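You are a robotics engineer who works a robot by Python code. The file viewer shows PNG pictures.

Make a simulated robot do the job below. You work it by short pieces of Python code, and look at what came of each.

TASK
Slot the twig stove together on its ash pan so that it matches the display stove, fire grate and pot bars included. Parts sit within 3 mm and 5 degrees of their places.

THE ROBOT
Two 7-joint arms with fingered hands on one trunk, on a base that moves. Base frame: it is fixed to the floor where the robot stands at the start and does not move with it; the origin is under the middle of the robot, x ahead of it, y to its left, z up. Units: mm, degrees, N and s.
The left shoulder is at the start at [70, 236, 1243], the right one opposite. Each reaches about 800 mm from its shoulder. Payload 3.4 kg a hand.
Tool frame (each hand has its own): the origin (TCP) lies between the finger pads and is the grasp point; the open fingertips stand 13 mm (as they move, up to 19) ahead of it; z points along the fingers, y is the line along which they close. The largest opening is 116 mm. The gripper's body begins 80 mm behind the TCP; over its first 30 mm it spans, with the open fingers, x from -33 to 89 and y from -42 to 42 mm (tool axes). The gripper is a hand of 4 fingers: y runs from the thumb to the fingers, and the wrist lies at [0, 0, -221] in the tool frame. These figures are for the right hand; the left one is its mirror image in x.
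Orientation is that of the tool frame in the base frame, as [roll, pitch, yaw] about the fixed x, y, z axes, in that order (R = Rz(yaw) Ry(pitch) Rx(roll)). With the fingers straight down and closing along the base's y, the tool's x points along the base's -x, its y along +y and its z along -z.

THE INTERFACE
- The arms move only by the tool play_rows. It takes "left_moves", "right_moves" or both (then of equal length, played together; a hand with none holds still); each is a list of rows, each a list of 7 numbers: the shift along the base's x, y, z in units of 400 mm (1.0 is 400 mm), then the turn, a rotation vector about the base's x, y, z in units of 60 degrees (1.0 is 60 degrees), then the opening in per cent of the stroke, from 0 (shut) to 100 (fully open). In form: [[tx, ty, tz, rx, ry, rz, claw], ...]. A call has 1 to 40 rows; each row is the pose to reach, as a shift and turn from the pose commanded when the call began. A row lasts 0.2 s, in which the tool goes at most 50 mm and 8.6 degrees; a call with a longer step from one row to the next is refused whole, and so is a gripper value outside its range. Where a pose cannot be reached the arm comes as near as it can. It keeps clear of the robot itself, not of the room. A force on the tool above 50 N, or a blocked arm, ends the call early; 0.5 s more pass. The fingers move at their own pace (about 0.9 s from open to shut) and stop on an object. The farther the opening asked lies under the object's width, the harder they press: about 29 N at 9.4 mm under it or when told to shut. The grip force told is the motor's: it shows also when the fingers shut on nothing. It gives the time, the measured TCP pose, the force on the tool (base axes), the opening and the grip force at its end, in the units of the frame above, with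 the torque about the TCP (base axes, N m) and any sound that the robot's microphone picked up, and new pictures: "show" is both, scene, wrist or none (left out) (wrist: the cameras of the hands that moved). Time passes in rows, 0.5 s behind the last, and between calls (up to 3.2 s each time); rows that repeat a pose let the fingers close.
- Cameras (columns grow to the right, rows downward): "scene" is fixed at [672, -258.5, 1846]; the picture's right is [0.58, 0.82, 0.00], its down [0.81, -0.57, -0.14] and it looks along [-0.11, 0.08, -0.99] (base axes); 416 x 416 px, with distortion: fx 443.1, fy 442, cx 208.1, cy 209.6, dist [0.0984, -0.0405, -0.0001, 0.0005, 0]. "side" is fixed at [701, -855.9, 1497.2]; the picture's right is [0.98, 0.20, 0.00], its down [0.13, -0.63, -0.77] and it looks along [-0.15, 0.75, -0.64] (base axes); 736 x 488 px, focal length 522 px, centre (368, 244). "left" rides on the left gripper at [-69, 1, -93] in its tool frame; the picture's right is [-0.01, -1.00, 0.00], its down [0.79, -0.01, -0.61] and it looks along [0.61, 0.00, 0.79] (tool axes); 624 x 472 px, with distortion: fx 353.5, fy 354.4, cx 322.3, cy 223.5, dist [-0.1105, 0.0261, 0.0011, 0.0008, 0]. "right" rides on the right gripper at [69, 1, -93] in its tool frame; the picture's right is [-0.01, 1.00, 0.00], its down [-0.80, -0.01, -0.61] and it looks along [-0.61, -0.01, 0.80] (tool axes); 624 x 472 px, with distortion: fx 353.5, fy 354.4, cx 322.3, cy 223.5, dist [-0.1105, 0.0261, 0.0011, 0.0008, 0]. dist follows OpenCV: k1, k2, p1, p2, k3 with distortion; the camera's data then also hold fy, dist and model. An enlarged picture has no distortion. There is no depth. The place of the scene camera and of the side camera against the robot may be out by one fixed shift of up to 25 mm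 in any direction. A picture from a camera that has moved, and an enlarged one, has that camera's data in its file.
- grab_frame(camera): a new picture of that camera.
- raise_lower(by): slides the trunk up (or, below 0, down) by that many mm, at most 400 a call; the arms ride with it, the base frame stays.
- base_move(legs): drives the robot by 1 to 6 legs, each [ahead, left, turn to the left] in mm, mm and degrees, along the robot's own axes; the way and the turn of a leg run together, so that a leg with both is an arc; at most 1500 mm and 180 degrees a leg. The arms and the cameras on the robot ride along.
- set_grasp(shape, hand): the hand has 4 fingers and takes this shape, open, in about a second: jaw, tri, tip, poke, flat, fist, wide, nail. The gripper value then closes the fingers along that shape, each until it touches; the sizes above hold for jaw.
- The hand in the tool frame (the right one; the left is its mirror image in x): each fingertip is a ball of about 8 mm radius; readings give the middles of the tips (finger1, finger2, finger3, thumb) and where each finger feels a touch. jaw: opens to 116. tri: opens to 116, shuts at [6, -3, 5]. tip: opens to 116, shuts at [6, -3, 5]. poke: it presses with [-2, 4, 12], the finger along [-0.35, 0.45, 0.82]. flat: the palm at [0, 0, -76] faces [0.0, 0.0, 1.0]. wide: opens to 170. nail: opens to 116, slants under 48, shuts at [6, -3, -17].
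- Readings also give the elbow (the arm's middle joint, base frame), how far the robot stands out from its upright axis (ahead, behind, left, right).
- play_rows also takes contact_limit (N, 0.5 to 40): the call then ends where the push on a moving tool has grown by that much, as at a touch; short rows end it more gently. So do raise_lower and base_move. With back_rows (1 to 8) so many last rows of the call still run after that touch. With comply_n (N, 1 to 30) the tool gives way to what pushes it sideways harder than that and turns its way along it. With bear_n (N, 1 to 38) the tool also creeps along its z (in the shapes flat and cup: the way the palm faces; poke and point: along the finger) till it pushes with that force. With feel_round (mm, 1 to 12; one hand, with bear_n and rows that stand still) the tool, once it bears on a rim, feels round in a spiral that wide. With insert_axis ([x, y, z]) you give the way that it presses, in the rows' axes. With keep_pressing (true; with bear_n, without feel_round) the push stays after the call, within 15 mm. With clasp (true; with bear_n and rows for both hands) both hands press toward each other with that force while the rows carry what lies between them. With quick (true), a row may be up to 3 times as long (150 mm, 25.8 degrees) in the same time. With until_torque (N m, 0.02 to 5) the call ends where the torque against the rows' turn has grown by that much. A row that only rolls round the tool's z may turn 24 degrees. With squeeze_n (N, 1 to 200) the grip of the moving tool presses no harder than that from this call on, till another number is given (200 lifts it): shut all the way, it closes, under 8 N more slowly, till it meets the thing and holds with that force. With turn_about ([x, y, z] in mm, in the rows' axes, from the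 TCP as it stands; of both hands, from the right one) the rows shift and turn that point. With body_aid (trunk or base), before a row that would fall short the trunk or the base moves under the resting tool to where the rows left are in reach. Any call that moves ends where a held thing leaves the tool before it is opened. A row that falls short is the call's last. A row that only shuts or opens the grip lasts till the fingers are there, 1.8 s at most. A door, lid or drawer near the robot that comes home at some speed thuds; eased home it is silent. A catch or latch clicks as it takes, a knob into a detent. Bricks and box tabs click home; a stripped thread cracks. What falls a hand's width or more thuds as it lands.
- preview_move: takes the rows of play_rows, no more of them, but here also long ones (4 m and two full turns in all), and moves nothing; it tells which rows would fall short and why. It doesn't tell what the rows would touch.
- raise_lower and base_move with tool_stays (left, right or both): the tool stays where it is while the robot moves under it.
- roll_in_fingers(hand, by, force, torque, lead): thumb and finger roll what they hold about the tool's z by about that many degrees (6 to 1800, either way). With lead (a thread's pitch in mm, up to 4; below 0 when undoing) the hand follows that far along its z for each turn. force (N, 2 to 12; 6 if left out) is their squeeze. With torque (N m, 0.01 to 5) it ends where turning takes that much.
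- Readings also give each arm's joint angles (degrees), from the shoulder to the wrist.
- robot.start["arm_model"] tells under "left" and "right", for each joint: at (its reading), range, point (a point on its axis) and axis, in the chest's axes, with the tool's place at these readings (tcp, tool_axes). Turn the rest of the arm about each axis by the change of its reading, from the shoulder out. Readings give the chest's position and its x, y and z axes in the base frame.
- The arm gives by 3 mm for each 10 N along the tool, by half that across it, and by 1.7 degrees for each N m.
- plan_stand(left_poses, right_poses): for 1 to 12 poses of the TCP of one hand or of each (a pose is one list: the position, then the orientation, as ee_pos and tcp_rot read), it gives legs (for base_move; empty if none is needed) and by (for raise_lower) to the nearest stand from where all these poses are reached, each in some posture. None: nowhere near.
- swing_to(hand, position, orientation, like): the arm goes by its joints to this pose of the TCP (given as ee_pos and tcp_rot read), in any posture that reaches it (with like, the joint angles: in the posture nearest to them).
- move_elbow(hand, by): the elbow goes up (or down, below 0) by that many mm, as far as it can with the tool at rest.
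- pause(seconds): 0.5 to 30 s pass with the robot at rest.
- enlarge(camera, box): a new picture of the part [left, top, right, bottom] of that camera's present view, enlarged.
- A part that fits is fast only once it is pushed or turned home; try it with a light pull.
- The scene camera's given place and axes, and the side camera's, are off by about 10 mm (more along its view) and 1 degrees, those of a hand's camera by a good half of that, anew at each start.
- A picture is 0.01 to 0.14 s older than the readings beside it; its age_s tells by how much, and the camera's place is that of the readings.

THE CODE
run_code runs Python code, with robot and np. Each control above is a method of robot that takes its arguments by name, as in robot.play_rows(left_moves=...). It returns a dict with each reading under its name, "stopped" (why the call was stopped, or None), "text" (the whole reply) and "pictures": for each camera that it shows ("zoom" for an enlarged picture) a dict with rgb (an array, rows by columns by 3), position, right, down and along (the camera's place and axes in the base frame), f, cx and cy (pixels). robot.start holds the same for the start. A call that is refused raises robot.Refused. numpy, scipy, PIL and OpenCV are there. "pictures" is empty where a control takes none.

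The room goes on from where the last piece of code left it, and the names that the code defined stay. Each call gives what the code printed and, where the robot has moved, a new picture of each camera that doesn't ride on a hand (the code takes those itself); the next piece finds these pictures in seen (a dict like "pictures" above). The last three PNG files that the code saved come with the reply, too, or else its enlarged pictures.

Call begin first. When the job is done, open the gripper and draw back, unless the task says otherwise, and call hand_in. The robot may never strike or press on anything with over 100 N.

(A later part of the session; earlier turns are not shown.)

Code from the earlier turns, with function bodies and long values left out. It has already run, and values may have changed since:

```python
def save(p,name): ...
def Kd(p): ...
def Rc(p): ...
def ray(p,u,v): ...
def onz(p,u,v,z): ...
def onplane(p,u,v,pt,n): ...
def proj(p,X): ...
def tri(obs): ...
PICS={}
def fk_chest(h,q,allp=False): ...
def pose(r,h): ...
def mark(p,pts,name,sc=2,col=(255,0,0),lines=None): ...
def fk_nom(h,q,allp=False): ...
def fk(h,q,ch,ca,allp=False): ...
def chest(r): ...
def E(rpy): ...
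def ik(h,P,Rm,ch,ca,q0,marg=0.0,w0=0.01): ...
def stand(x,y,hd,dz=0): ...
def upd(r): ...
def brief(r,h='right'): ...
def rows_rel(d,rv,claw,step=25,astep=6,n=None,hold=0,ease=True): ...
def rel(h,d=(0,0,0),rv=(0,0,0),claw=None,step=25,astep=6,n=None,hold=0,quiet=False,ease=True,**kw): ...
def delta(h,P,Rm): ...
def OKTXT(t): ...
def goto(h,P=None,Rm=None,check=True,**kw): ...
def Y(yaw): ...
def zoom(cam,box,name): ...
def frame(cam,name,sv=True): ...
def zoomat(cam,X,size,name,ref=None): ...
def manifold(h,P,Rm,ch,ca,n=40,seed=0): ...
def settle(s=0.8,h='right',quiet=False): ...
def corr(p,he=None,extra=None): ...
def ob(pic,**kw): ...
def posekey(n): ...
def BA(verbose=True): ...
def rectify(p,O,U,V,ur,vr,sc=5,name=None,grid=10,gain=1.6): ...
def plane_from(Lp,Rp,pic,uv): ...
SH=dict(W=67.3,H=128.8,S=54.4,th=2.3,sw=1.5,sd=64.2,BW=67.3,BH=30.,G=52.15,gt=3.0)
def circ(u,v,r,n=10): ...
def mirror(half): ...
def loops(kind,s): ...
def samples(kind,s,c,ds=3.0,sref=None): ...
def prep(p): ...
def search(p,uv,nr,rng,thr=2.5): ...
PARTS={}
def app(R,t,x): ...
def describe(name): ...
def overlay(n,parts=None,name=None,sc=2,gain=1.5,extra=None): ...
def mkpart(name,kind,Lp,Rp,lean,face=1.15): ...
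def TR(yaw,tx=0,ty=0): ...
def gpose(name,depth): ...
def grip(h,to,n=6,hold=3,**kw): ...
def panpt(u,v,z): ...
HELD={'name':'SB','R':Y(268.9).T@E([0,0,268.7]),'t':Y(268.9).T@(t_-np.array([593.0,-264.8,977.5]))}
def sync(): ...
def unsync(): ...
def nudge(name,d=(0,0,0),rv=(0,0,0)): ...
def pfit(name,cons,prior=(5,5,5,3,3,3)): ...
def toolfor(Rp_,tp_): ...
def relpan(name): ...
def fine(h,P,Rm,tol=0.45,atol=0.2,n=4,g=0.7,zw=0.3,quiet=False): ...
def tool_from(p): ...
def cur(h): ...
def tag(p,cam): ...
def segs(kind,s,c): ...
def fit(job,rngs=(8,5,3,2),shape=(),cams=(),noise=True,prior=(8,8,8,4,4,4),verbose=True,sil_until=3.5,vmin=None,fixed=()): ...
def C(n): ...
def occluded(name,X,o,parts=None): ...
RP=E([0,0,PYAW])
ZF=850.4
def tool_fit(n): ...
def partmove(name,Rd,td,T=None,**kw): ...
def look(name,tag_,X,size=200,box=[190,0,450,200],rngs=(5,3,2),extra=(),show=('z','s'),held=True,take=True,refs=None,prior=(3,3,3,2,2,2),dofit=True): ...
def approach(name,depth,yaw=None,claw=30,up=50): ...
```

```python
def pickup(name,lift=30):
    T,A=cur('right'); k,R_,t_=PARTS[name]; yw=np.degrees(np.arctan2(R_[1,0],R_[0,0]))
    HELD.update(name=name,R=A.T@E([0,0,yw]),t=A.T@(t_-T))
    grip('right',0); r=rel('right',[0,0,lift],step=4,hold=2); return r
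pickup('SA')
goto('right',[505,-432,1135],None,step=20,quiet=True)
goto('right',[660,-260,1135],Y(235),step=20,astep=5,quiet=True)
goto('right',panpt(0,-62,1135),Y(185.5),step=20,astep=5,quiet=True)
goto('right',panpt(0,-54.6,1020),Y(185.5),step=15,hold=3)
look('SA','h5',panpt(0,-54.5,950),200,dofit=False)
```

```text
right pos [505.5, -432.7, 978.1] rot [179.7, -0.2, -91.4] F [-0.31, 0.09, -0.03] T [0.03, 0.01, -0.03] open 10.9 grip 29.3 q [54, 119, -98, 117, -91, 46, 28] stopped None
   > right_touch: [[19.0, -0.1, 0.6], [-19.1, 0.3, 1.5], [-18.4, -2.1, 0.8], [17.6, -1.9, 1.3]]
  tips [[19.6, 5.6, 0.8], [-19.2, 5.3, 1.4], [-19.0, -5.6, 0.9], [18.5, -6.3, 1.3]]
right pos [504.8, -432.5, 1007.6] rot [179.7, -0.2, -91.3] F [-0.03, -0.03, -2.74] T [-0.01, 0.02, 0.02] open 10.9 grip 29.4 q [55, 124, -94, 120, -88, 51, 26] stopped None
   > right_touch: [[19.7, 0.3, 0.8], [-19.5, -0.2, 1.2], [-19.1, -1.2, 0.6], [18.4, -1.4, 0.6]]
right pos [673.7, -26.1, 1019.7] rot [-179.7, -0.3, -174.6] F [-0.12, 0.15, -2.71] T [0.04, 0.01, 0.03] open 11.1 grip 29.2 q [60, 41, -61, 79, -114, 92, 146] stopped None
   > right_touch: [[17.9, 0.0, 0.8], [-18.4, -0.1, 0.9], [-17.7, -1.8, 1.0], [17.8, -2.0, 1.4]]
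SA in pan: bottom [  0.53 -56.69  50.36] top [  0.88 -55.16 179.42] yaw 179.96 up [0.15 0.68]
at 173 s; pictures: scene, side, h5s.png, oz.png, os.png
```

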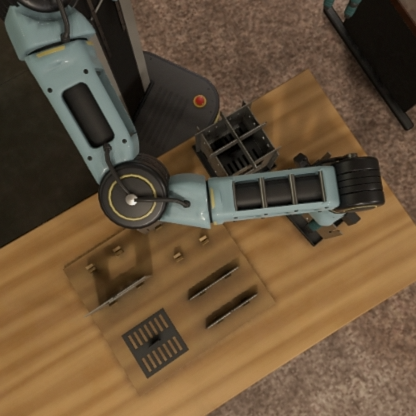

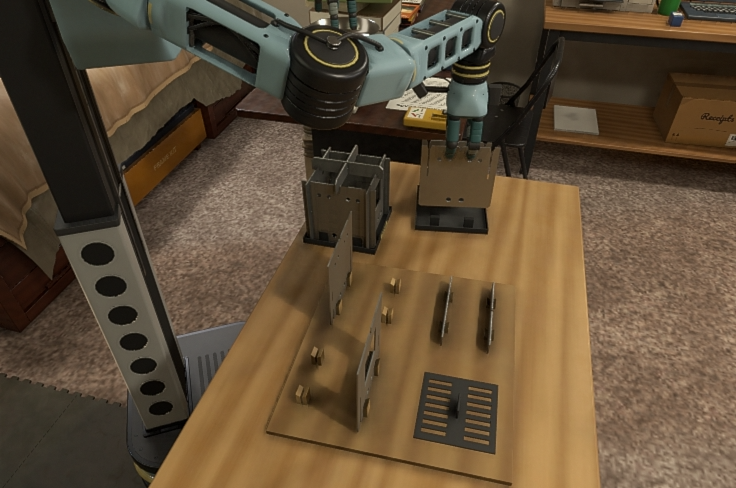

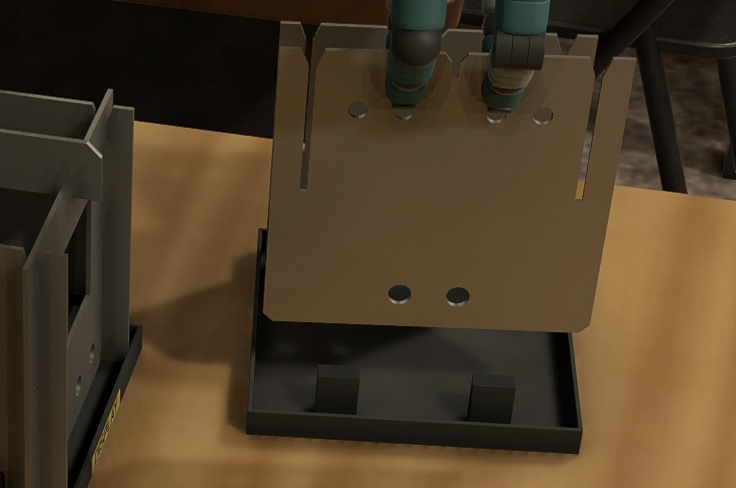

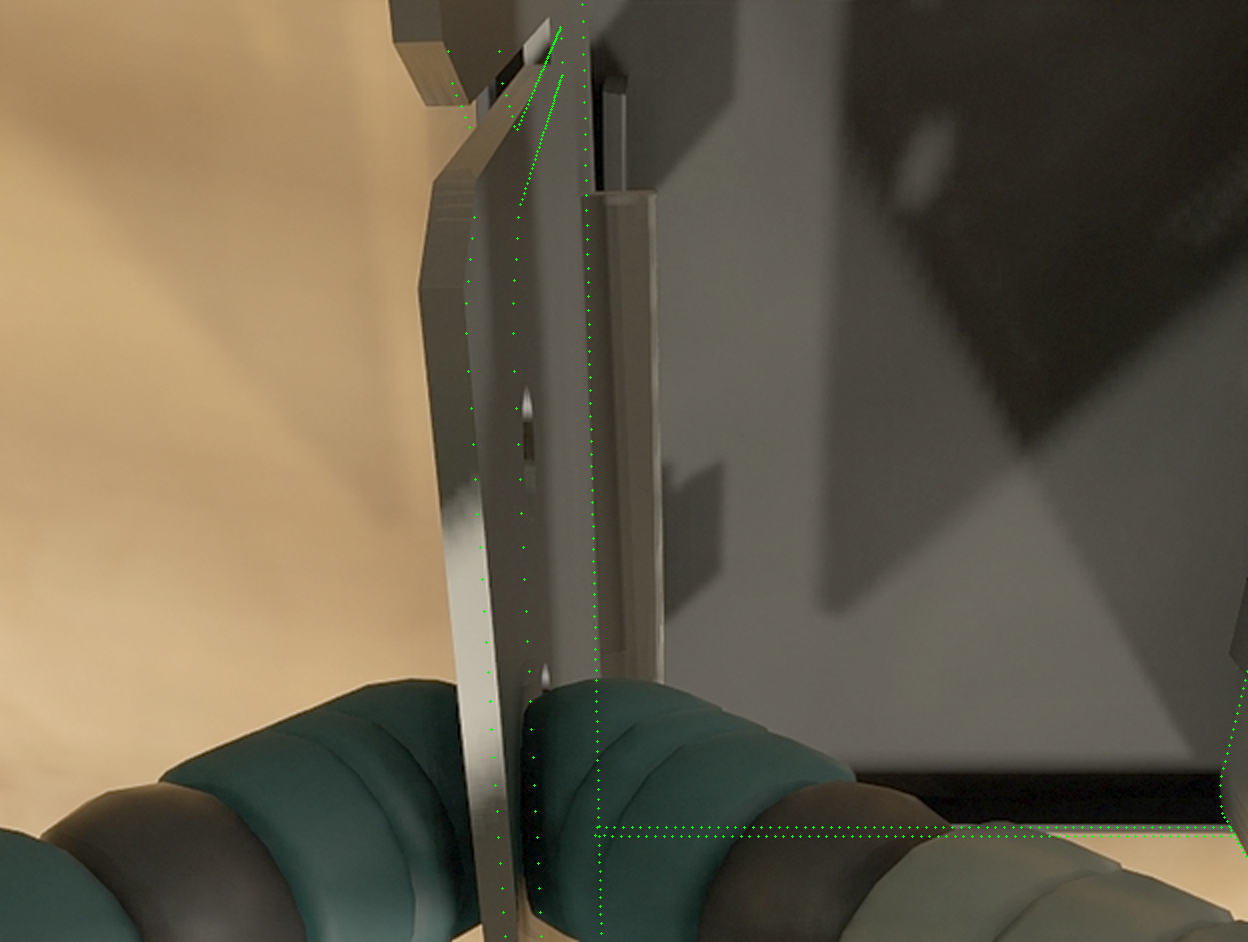

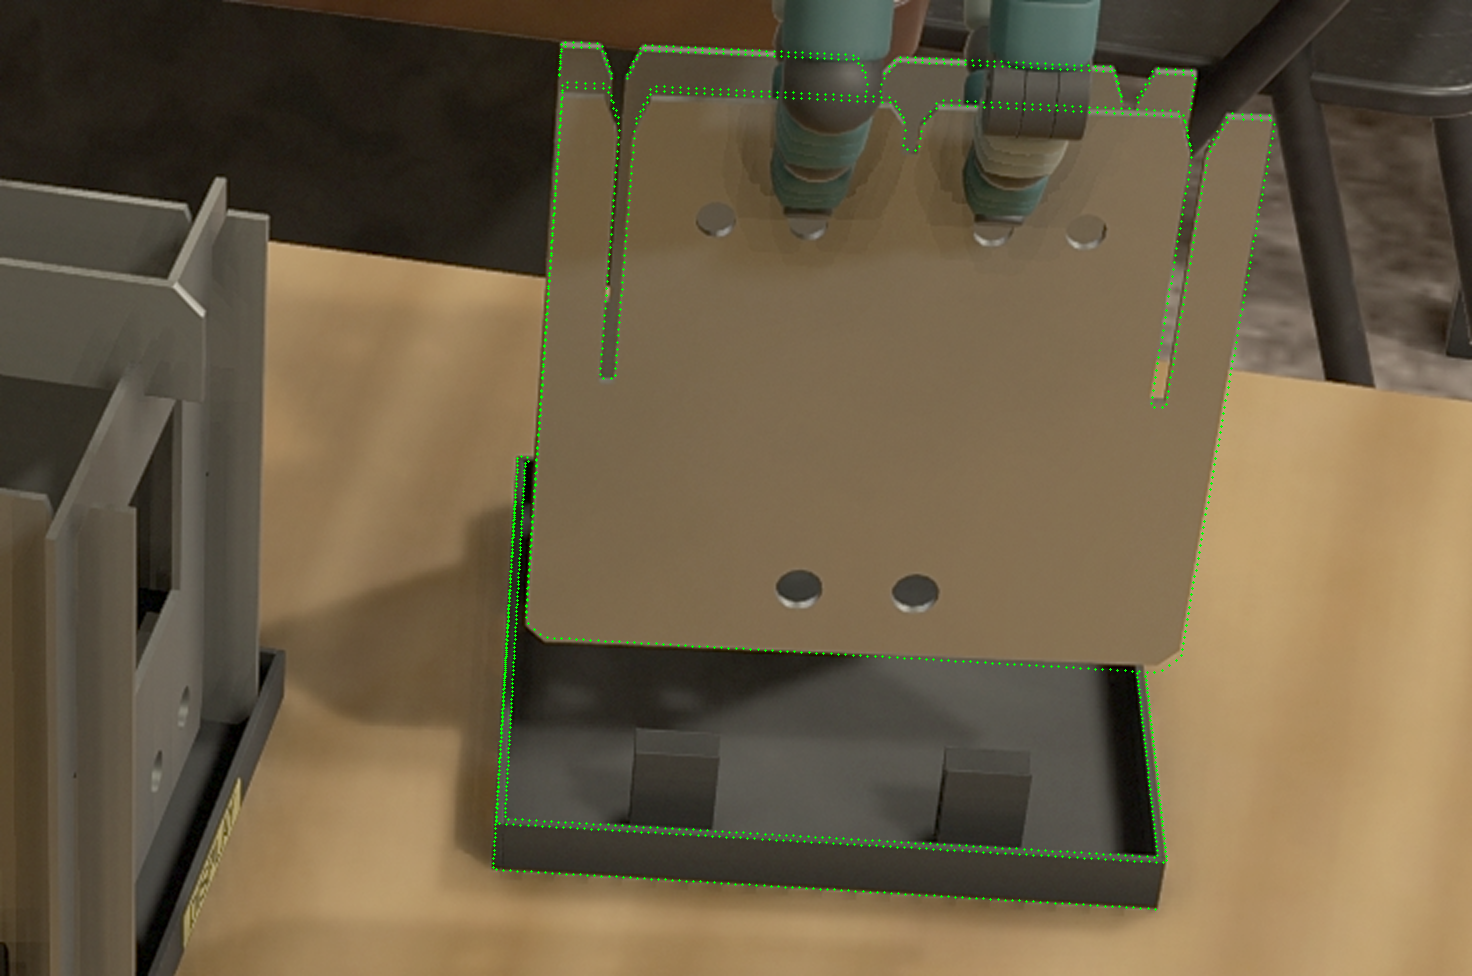

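```python
SH.update(LD=8.6,LV=30.5,LV2=36.5,LW=40.)
_segs1=segs
def segs(kind,s,c):
    out=_segs1(kind,s,c)
    if kind in('side','front','back') and c[1]<-1.0:
        v=s['LV'] if kind=='side' else s['LV2']; w=s['LW']; d=-s['LD']
        for a,b in(((-w,d,v),(w,d,v)),((-w,-1,v),(-w,d,v)),((w,-1,v),(w,d,v))): out.append((np.array(a,float),np.array(b,float),False))
    return out
_samples0=samples
def samples(kind,s,c,ds=3.0,sref=None):
    P,T,F=_samples0(kind,s,c,ds,sref)
    if kind in('side','front','back'):
        s0=sref or s; P0=P if sref is None else _samples0(kind,s0,c,ds)[0]
        v=s0['LV'] if kind=='side' else s0['LV2']; lam=(v-c[2])/(P0[:,2]-c[2]+1e-9); q=c+lam[:,None]*(P0-c)
        hid=(P0[:,2]<v-1)&(np.abs(q[:,0])<s0['LW']+1)&(q[:,1]<0)&(q[:,1]>-s0['LD']-.7)
        P,T,F=P[~hid],T[~hid],F[~hid]
    return P,T,F
U_,_,Vt=np.linalg.svd(np.array([[1.0,-0.024,0.005],[-0.024,-0.999,-0.018],[0.005,0.018,-1.0]])); RH0=U_@Vt
HELD.update(R=RH0.copy(),t=np.array([-1.0,0.9,119.8]))
T,A=tool_from(PICS['h5']); PARTS['SA']=('side',A@HELD['R'],T+A@HELD['t'])
look('SA','h5',None,take=False,show=('z','','s'))
```

```text
SA bottom [673.51 -28.49 900.35] top [ 673.29  -29.39 1029.43] yaw -173.32 lean(to +n) 0.39 roll(u up) -0.14
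     SA sd [0.06 0.36 0.23 0.08 0.07 0.1 ] [('h5', 161, 0.37), ('h5z', 81, 0.32), ('h5s', 304, 0.33)]
     PAN sd [0.01 0.01 0.01 0.01 0.01 0.01] [('h5', 33, 0.59), ('h5z', 34, 0.05)]
pose corr [-0.22  0.52 -0.23  0.03  0.04  0.  ]
in hand [ -0.95   0.63 120.21] [[1.0, -0.022, 0.006], [-0.022, -1.0, -0.014], [0.006, 0.014, -1.0]]
SA in pan: bottom [  0.58 -55.59  49.95] top [  0.28 -56.47 179.03] yaw -178.81 up [-0.14 -0.39]
at 173 s; pictures: oz.png, o.png, os.png
```

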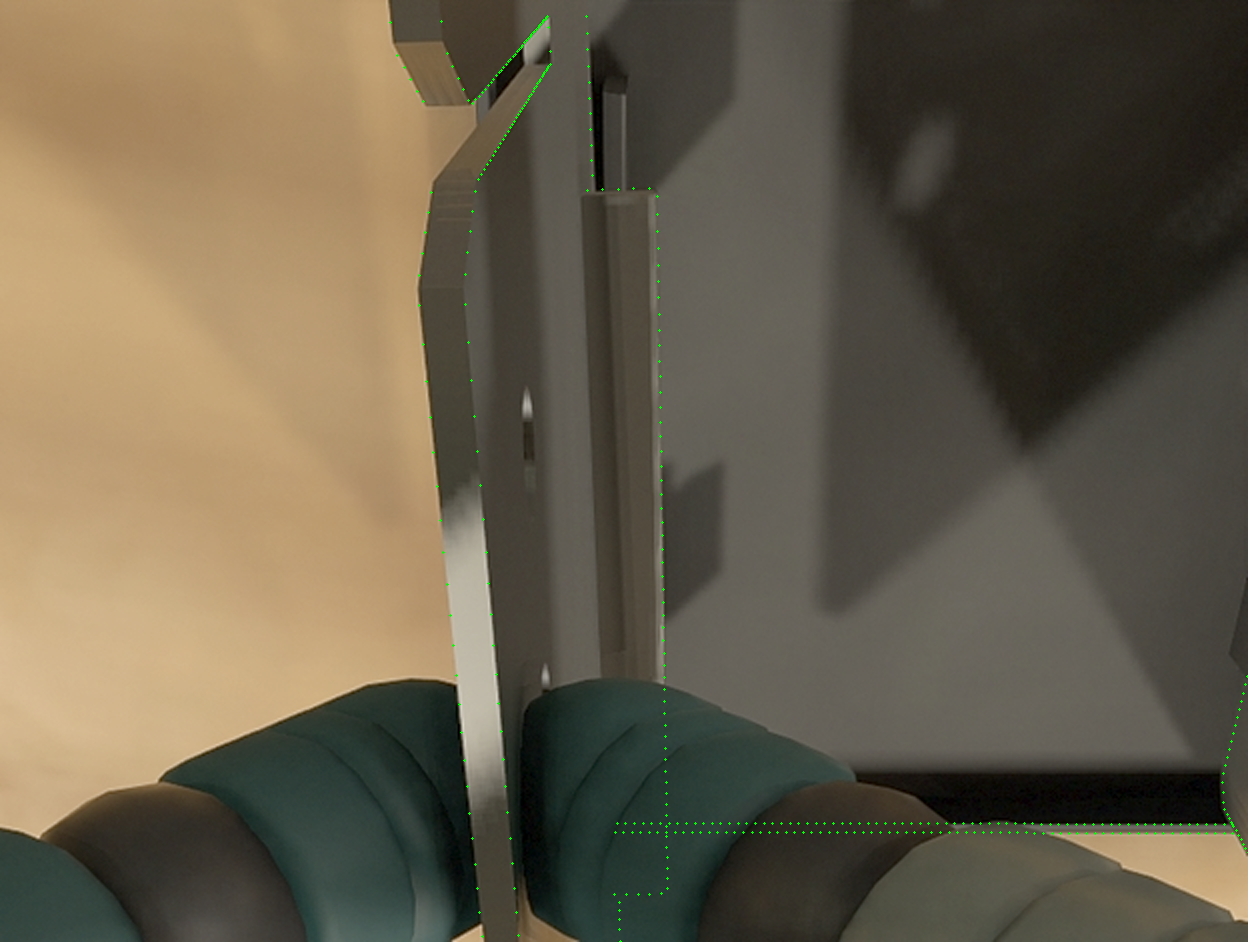

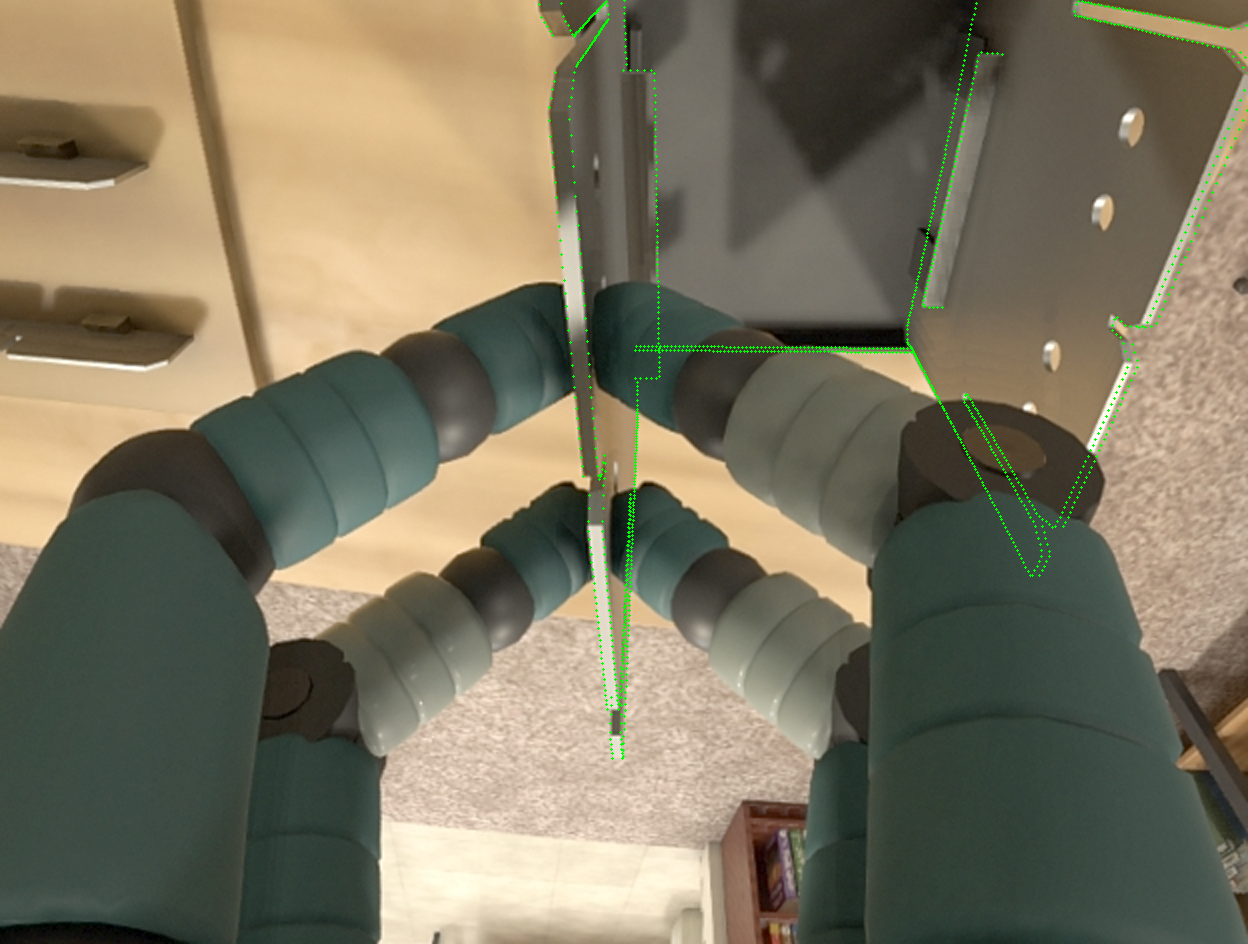

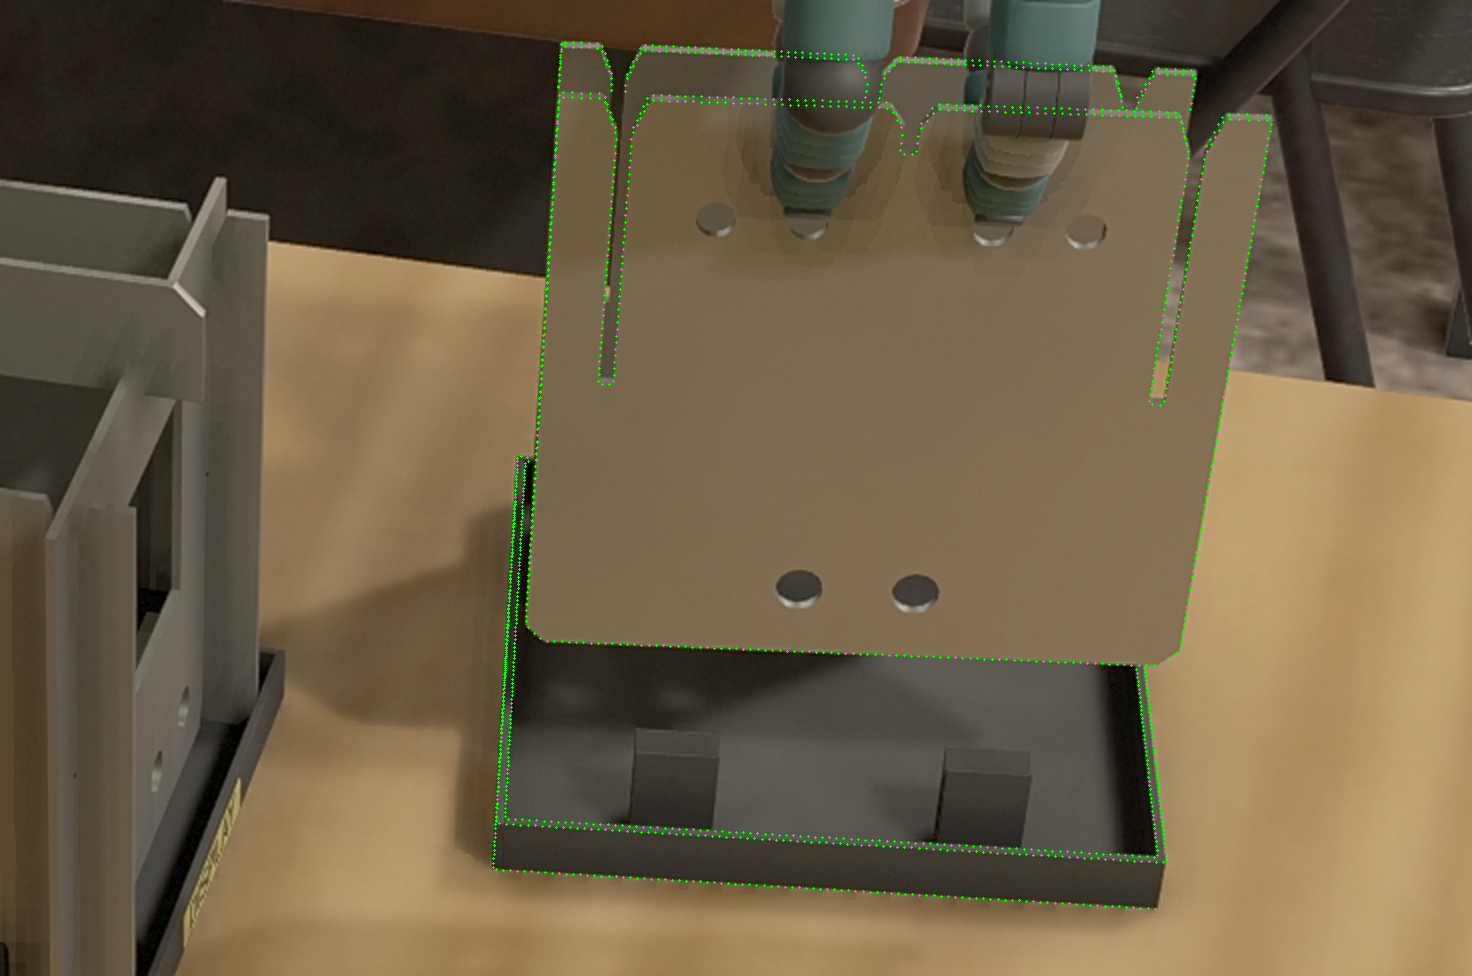

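```python
RA=RP@E([0,0,180])
partmove('SA',RA,panpt(0.5,-55.0,ZF+30),step=4,quiet=True)
partmove('SA',RA,panpt(0.5,-55.0,ZF+17),step=2,contact_limit=3)
look('SA','h6',panpt(0,-54.5,920),180,refs=['PAN','SB'])
```

```text
move [  0.09   1.43 -19.95] [-0.4   0.1  -1.19]
move [  0.   0. -13.] [0. 0. 0.]
right pos [672.4, -24.1, 994.0] rot [-179.7, -0.2, -175.4] F [-0.2, -0.7, -0.9] T [0.01, 0.08, 0.0] open 11.0 grip 29.3 q [58, 39, -62, 76, -115, 89, 146] stopped stopped in row 8 (right hand): the force on the tool changed by as much as was asked; the commanded pose now lies on the row's line, as far along as the tool got
   > right_touch: [[18.0, -1.2, 1.2], [-18.6, -0.6, 1.0], [-17.5, -2.5, 0.6], [18.9, -2.6, 0.6]]
SA bottom [672.12 -25.29 873.95] top [ 672.02  -26.04 1003.03] yaw -174.05 lean(to +n) 0.33 roll(u up) -0.08
     SA sd [0.05 0.19 0.15 0.07 0.06 0.07] [('h6', 156, 0.28), ('h6z', 83, 0.26), ('h6s', 305, 0.19)]
     PAN sd [0.01 0.01 0.01 0.01 0.01 0.01] [('h6', 13, 1.26), ('h6z', 5, 0.63)]
     SB sd [0.01 0.01 0.01 0.01 0.01 0.01] [('h6', 133, 0.33)]
pose corr [ 0.36  1.17 -0.8   0.09  0.04 -0.01]
in hand [ -0.64   0.45 120.49] [[1.0, -0.023, 0.004], [-0.023, -1.0, -0.014], [0.005, 0.014, -1.0]]
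SA in pan: bottom [ -0.5  -52.28  23.55] top [ -0.67 -53.01 152.63] yaw -179.54 up [-0.08 -0.33]
at 177 s; pictures: scene, side, h6s.png, oz.png, os.png
```

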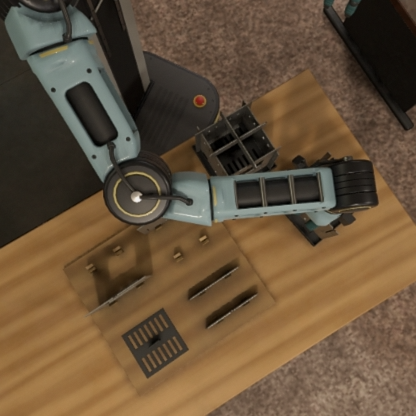

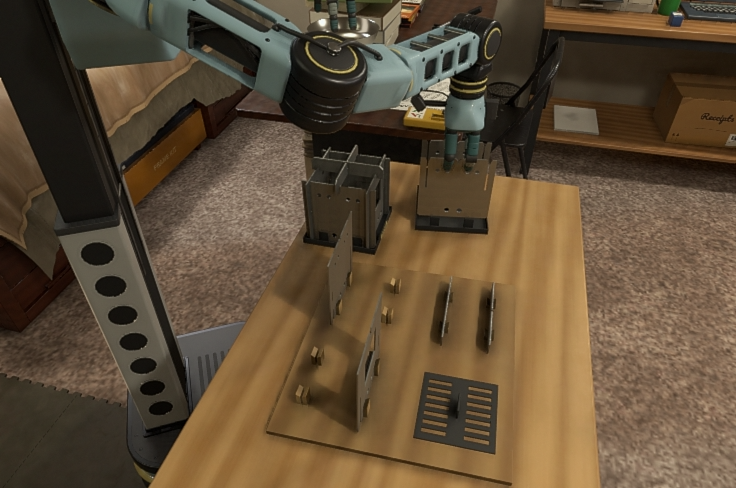

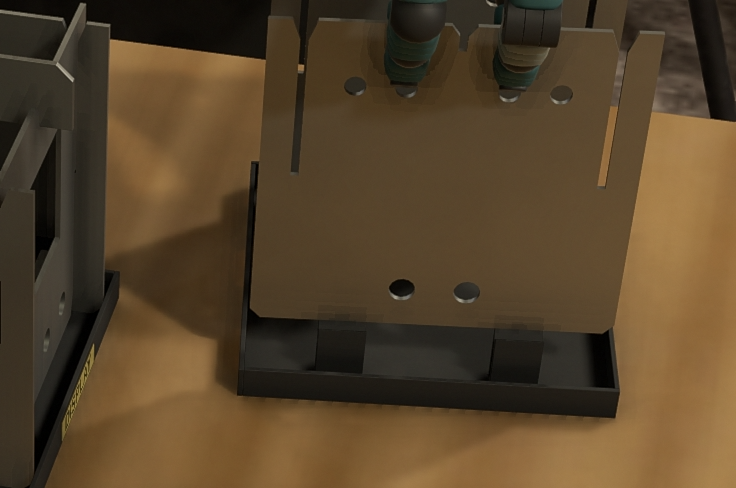

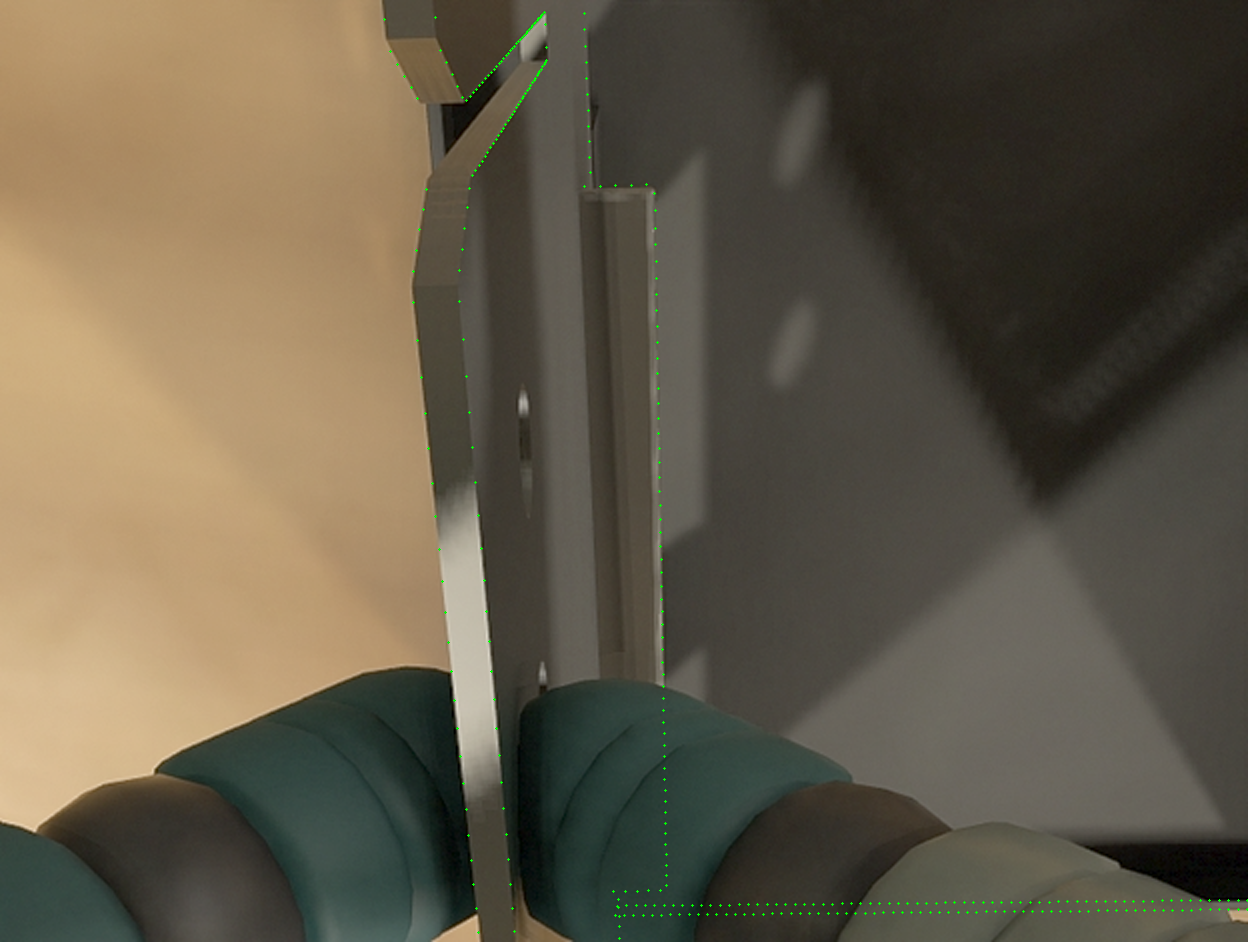

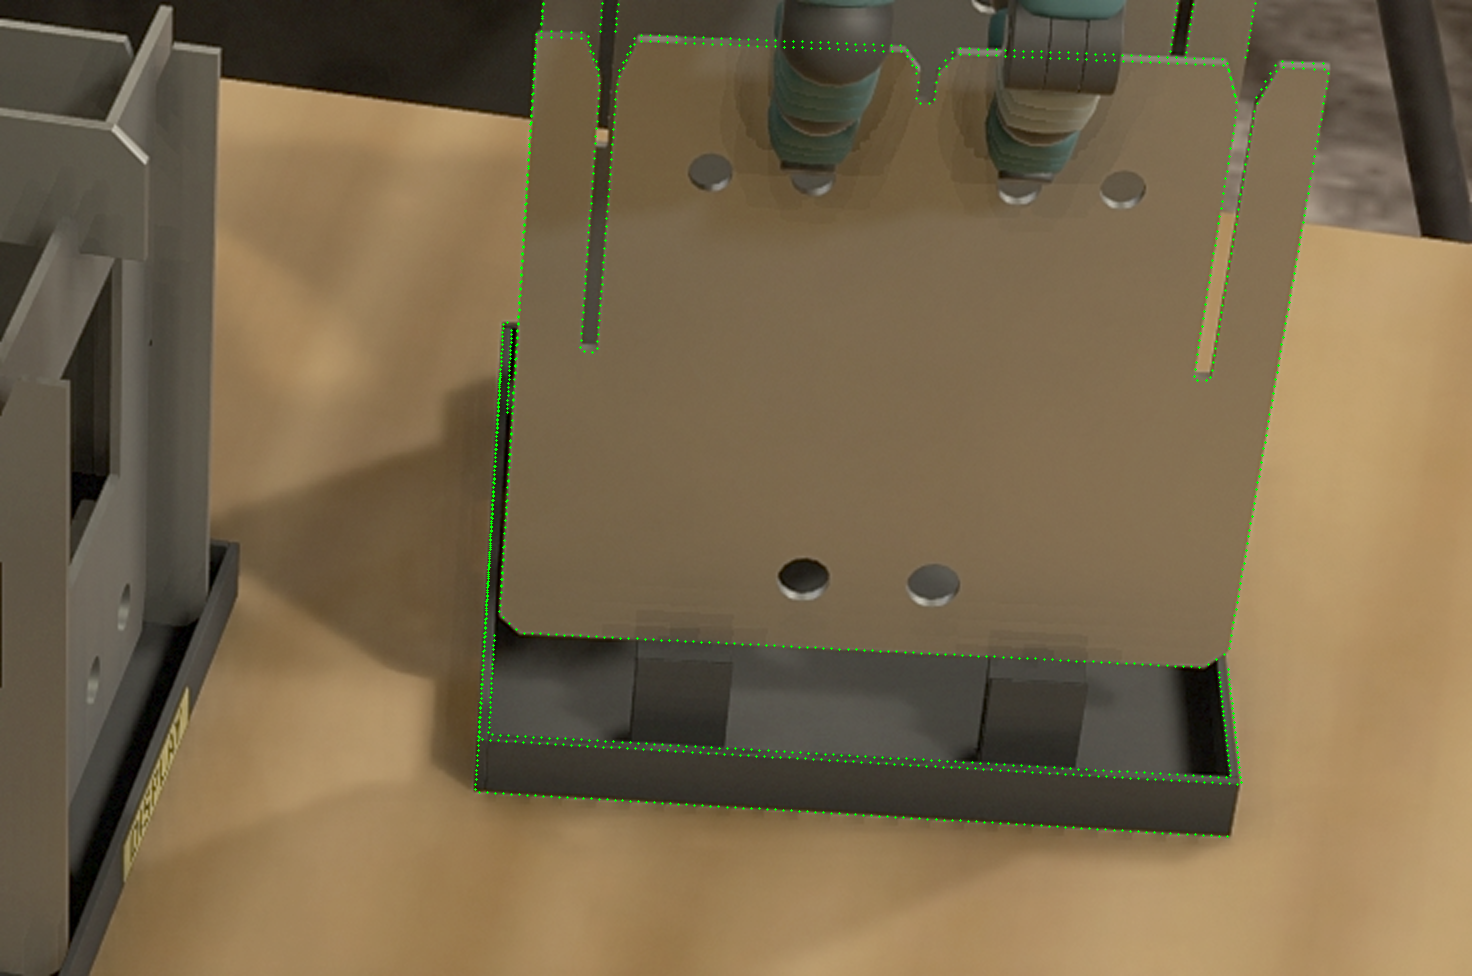

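```python
rel('right',[0,0,3],n=2,quiet=True)
rel('right',RP@np.array([0.9,-2.4,0]),[0,0,-0.3],n=3,hold=2)
look('SA','h7',panpt(0,-54.5,920),180,refs=['PAN','SB'],show=('z',))
```

```text
right pos [674.5, -26.3, 996.1] rot [-179.7, -0.4, -176.3] F [-0.19, -0.12, -2.87] T [0.02, -0.03, 0.01] open 11.0 grip 28.9 q [58, 40, -62, 76, -115, 89, 146] stopped None
   > right_touch: [[18.1, -0.7, 1.4], [-19.5, 0.5, 1.2], [-18.4, -1.5, 0.9], [17.9, -2.6, 0.9]]
SA bottom [674.09 -27.63 876.24] top [ 673.95  -28.86 1005.32] yaw -174.73 lean(to +n) 0.54 roll(u up) -0.11
     SA sd [0.05 0.22 0.16 0.07 0.06 0.09] [('h7', 138, 0.28), ('h7z', 43, 0.31), ('h7s', 298, 0.19)]
     PAN sd [0.01 0.01 0.01 0.01 0.01 0.01] [('h7', 22, 1.06), ('h7z', 11, 1.06)]
     SB sd [0.01 0.01 0.01 0.01 0.01 0.01] [('h7', 101, 0.55)]
pose corr [ 0.04  0.25 -1.32  0.04  0.01  0.13]
in hand [  0.06   0.87 121.03] [[1.0, -0.024, 0.008], [-0.024, -1.0, -0.018], [0.009, 0.018, -1.0]]
SA in pan: bottom [  1.24 -54.79  25.84] top [  0.98 -56.   154.92] yaw 179.78 up [-0.11 -0.54]
at 180 s; pictures: scene, side, h7z.png, h7s.png, oz.png
```

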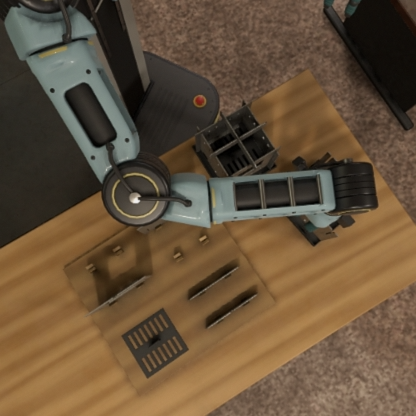

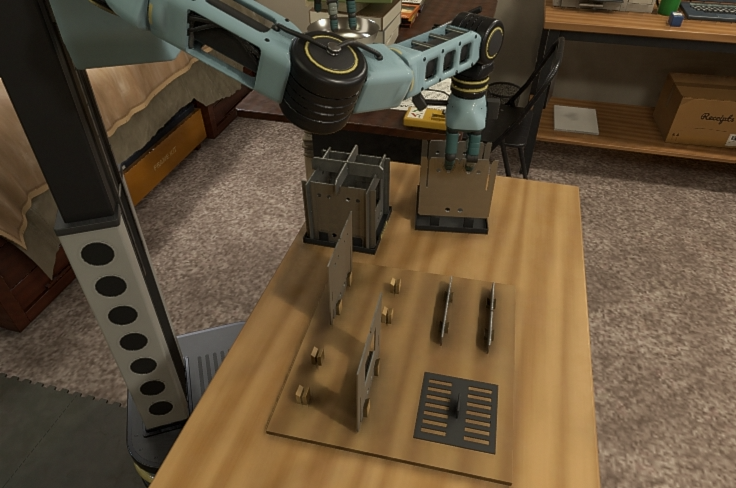

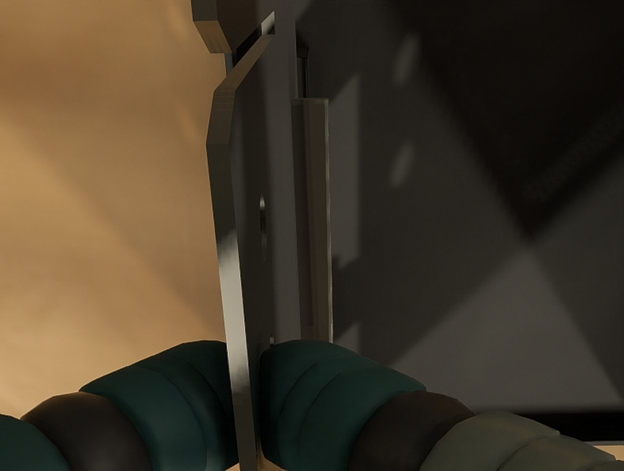

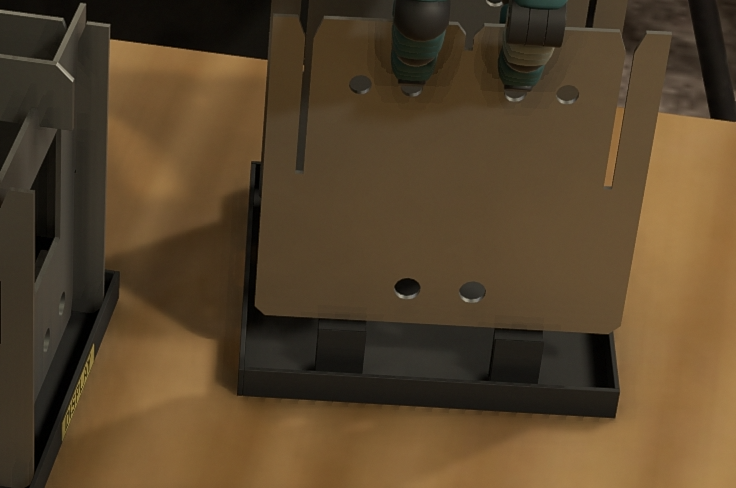

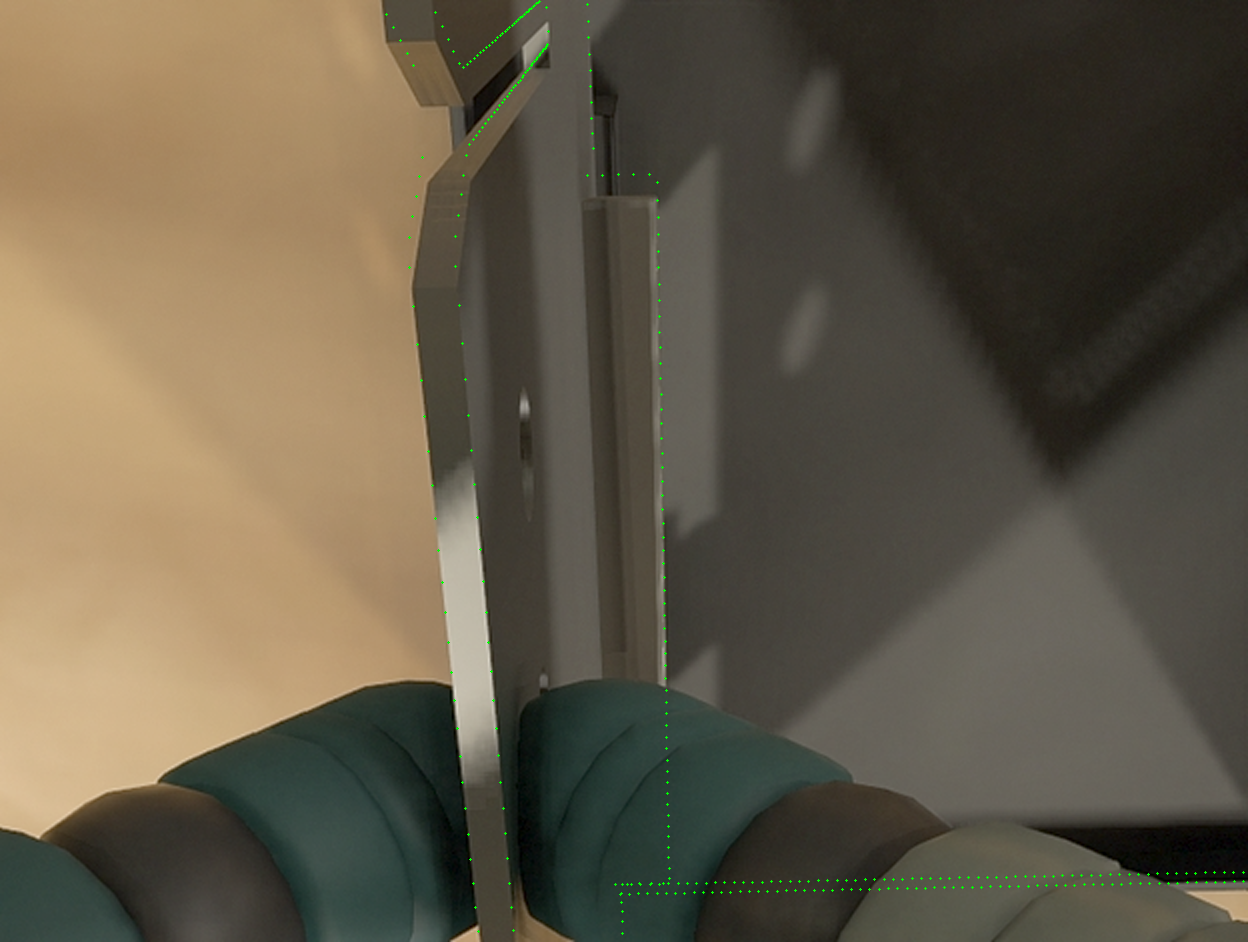

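```python
r=rel('right',RP@np.array([-0.5,-0.2,-9]),step=1.5,hold=1,contact_limit=3)
if not r['stopped']: r=rel('right',[0,0,-12],step=1.5,hold=2,contact_limit=3)
look('SA','h8',panpt(0,-54.5,915),180,refs=['PAN','SB'],show=('s',))
```

```text
right pos [673.3, -26.4, 987.4] rot [-179.7, -0.4, -176.3] F [0.1, -0.2, -3.0] T [0.0, 0.03, 0.01] open 11.0 grip 29.2 q [57, 39, -62, 75, -115, 88, 146] stopped None
   > right_touch: [[18.1, -1.3, 1.1], [-19.3, 0.5, 0.7], [-17.4, -2.6, 0.8], [17.9, -2.9, 0.8]]
right pos [673.7, -27.1, 976.1] rot [-179.6, -0.4, -176.2] F [-0.3, 0.09, -2.65] T [0.01, -0.03, 0.02] open 11.0 grip 29.2 q [56, 39, -62, 74, -116, 87, 146] stopped None
   > right_touch: [[17.5, -1.1, 0.7], [-18.5, 0.1, 0.3], [-17.8, -2.1, 0.5], [19.3, -3.4, 1.4]]
SA bottom [673.19 -28.55 855.6 ] top [673.13 -29.95 984.67] yaw -174.88 lean(to +n) 0.61 roll(u up) -0.08
     SA sd [0.05 0.22 0.18 0.08 0.06 0.08] [('h8', 161, 0.27), ('h8z', 80, 0.26), ('h8s', 267, 0.22)]
     PAN sd [0.01 0.01 0.01 0.01 0.01 0.01] [('h8', 9, 0.97)]
     SB sd [0.01 0.01 0.01 0.01 0.01 0.01] [('h8', 83, 0.32)]
pose corr [-0.02  0.01 -1.05 -0.03  0.02  0.01]
in hand [ -1.2    0.93 120.34] [[1.0, -0.023, 0.009], [-0.023, -1.0, -0.018], [0.009, 0.018, -1.0]]
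SA in pan: bottom [  0.25 -55.62   5.2 ] top [  0.06 -57.   134.27] yaw 179.63 up [-0.08 -0.61]
at 185 s; pictures: scene, side, h8z.png, h8s.png, os.png
```

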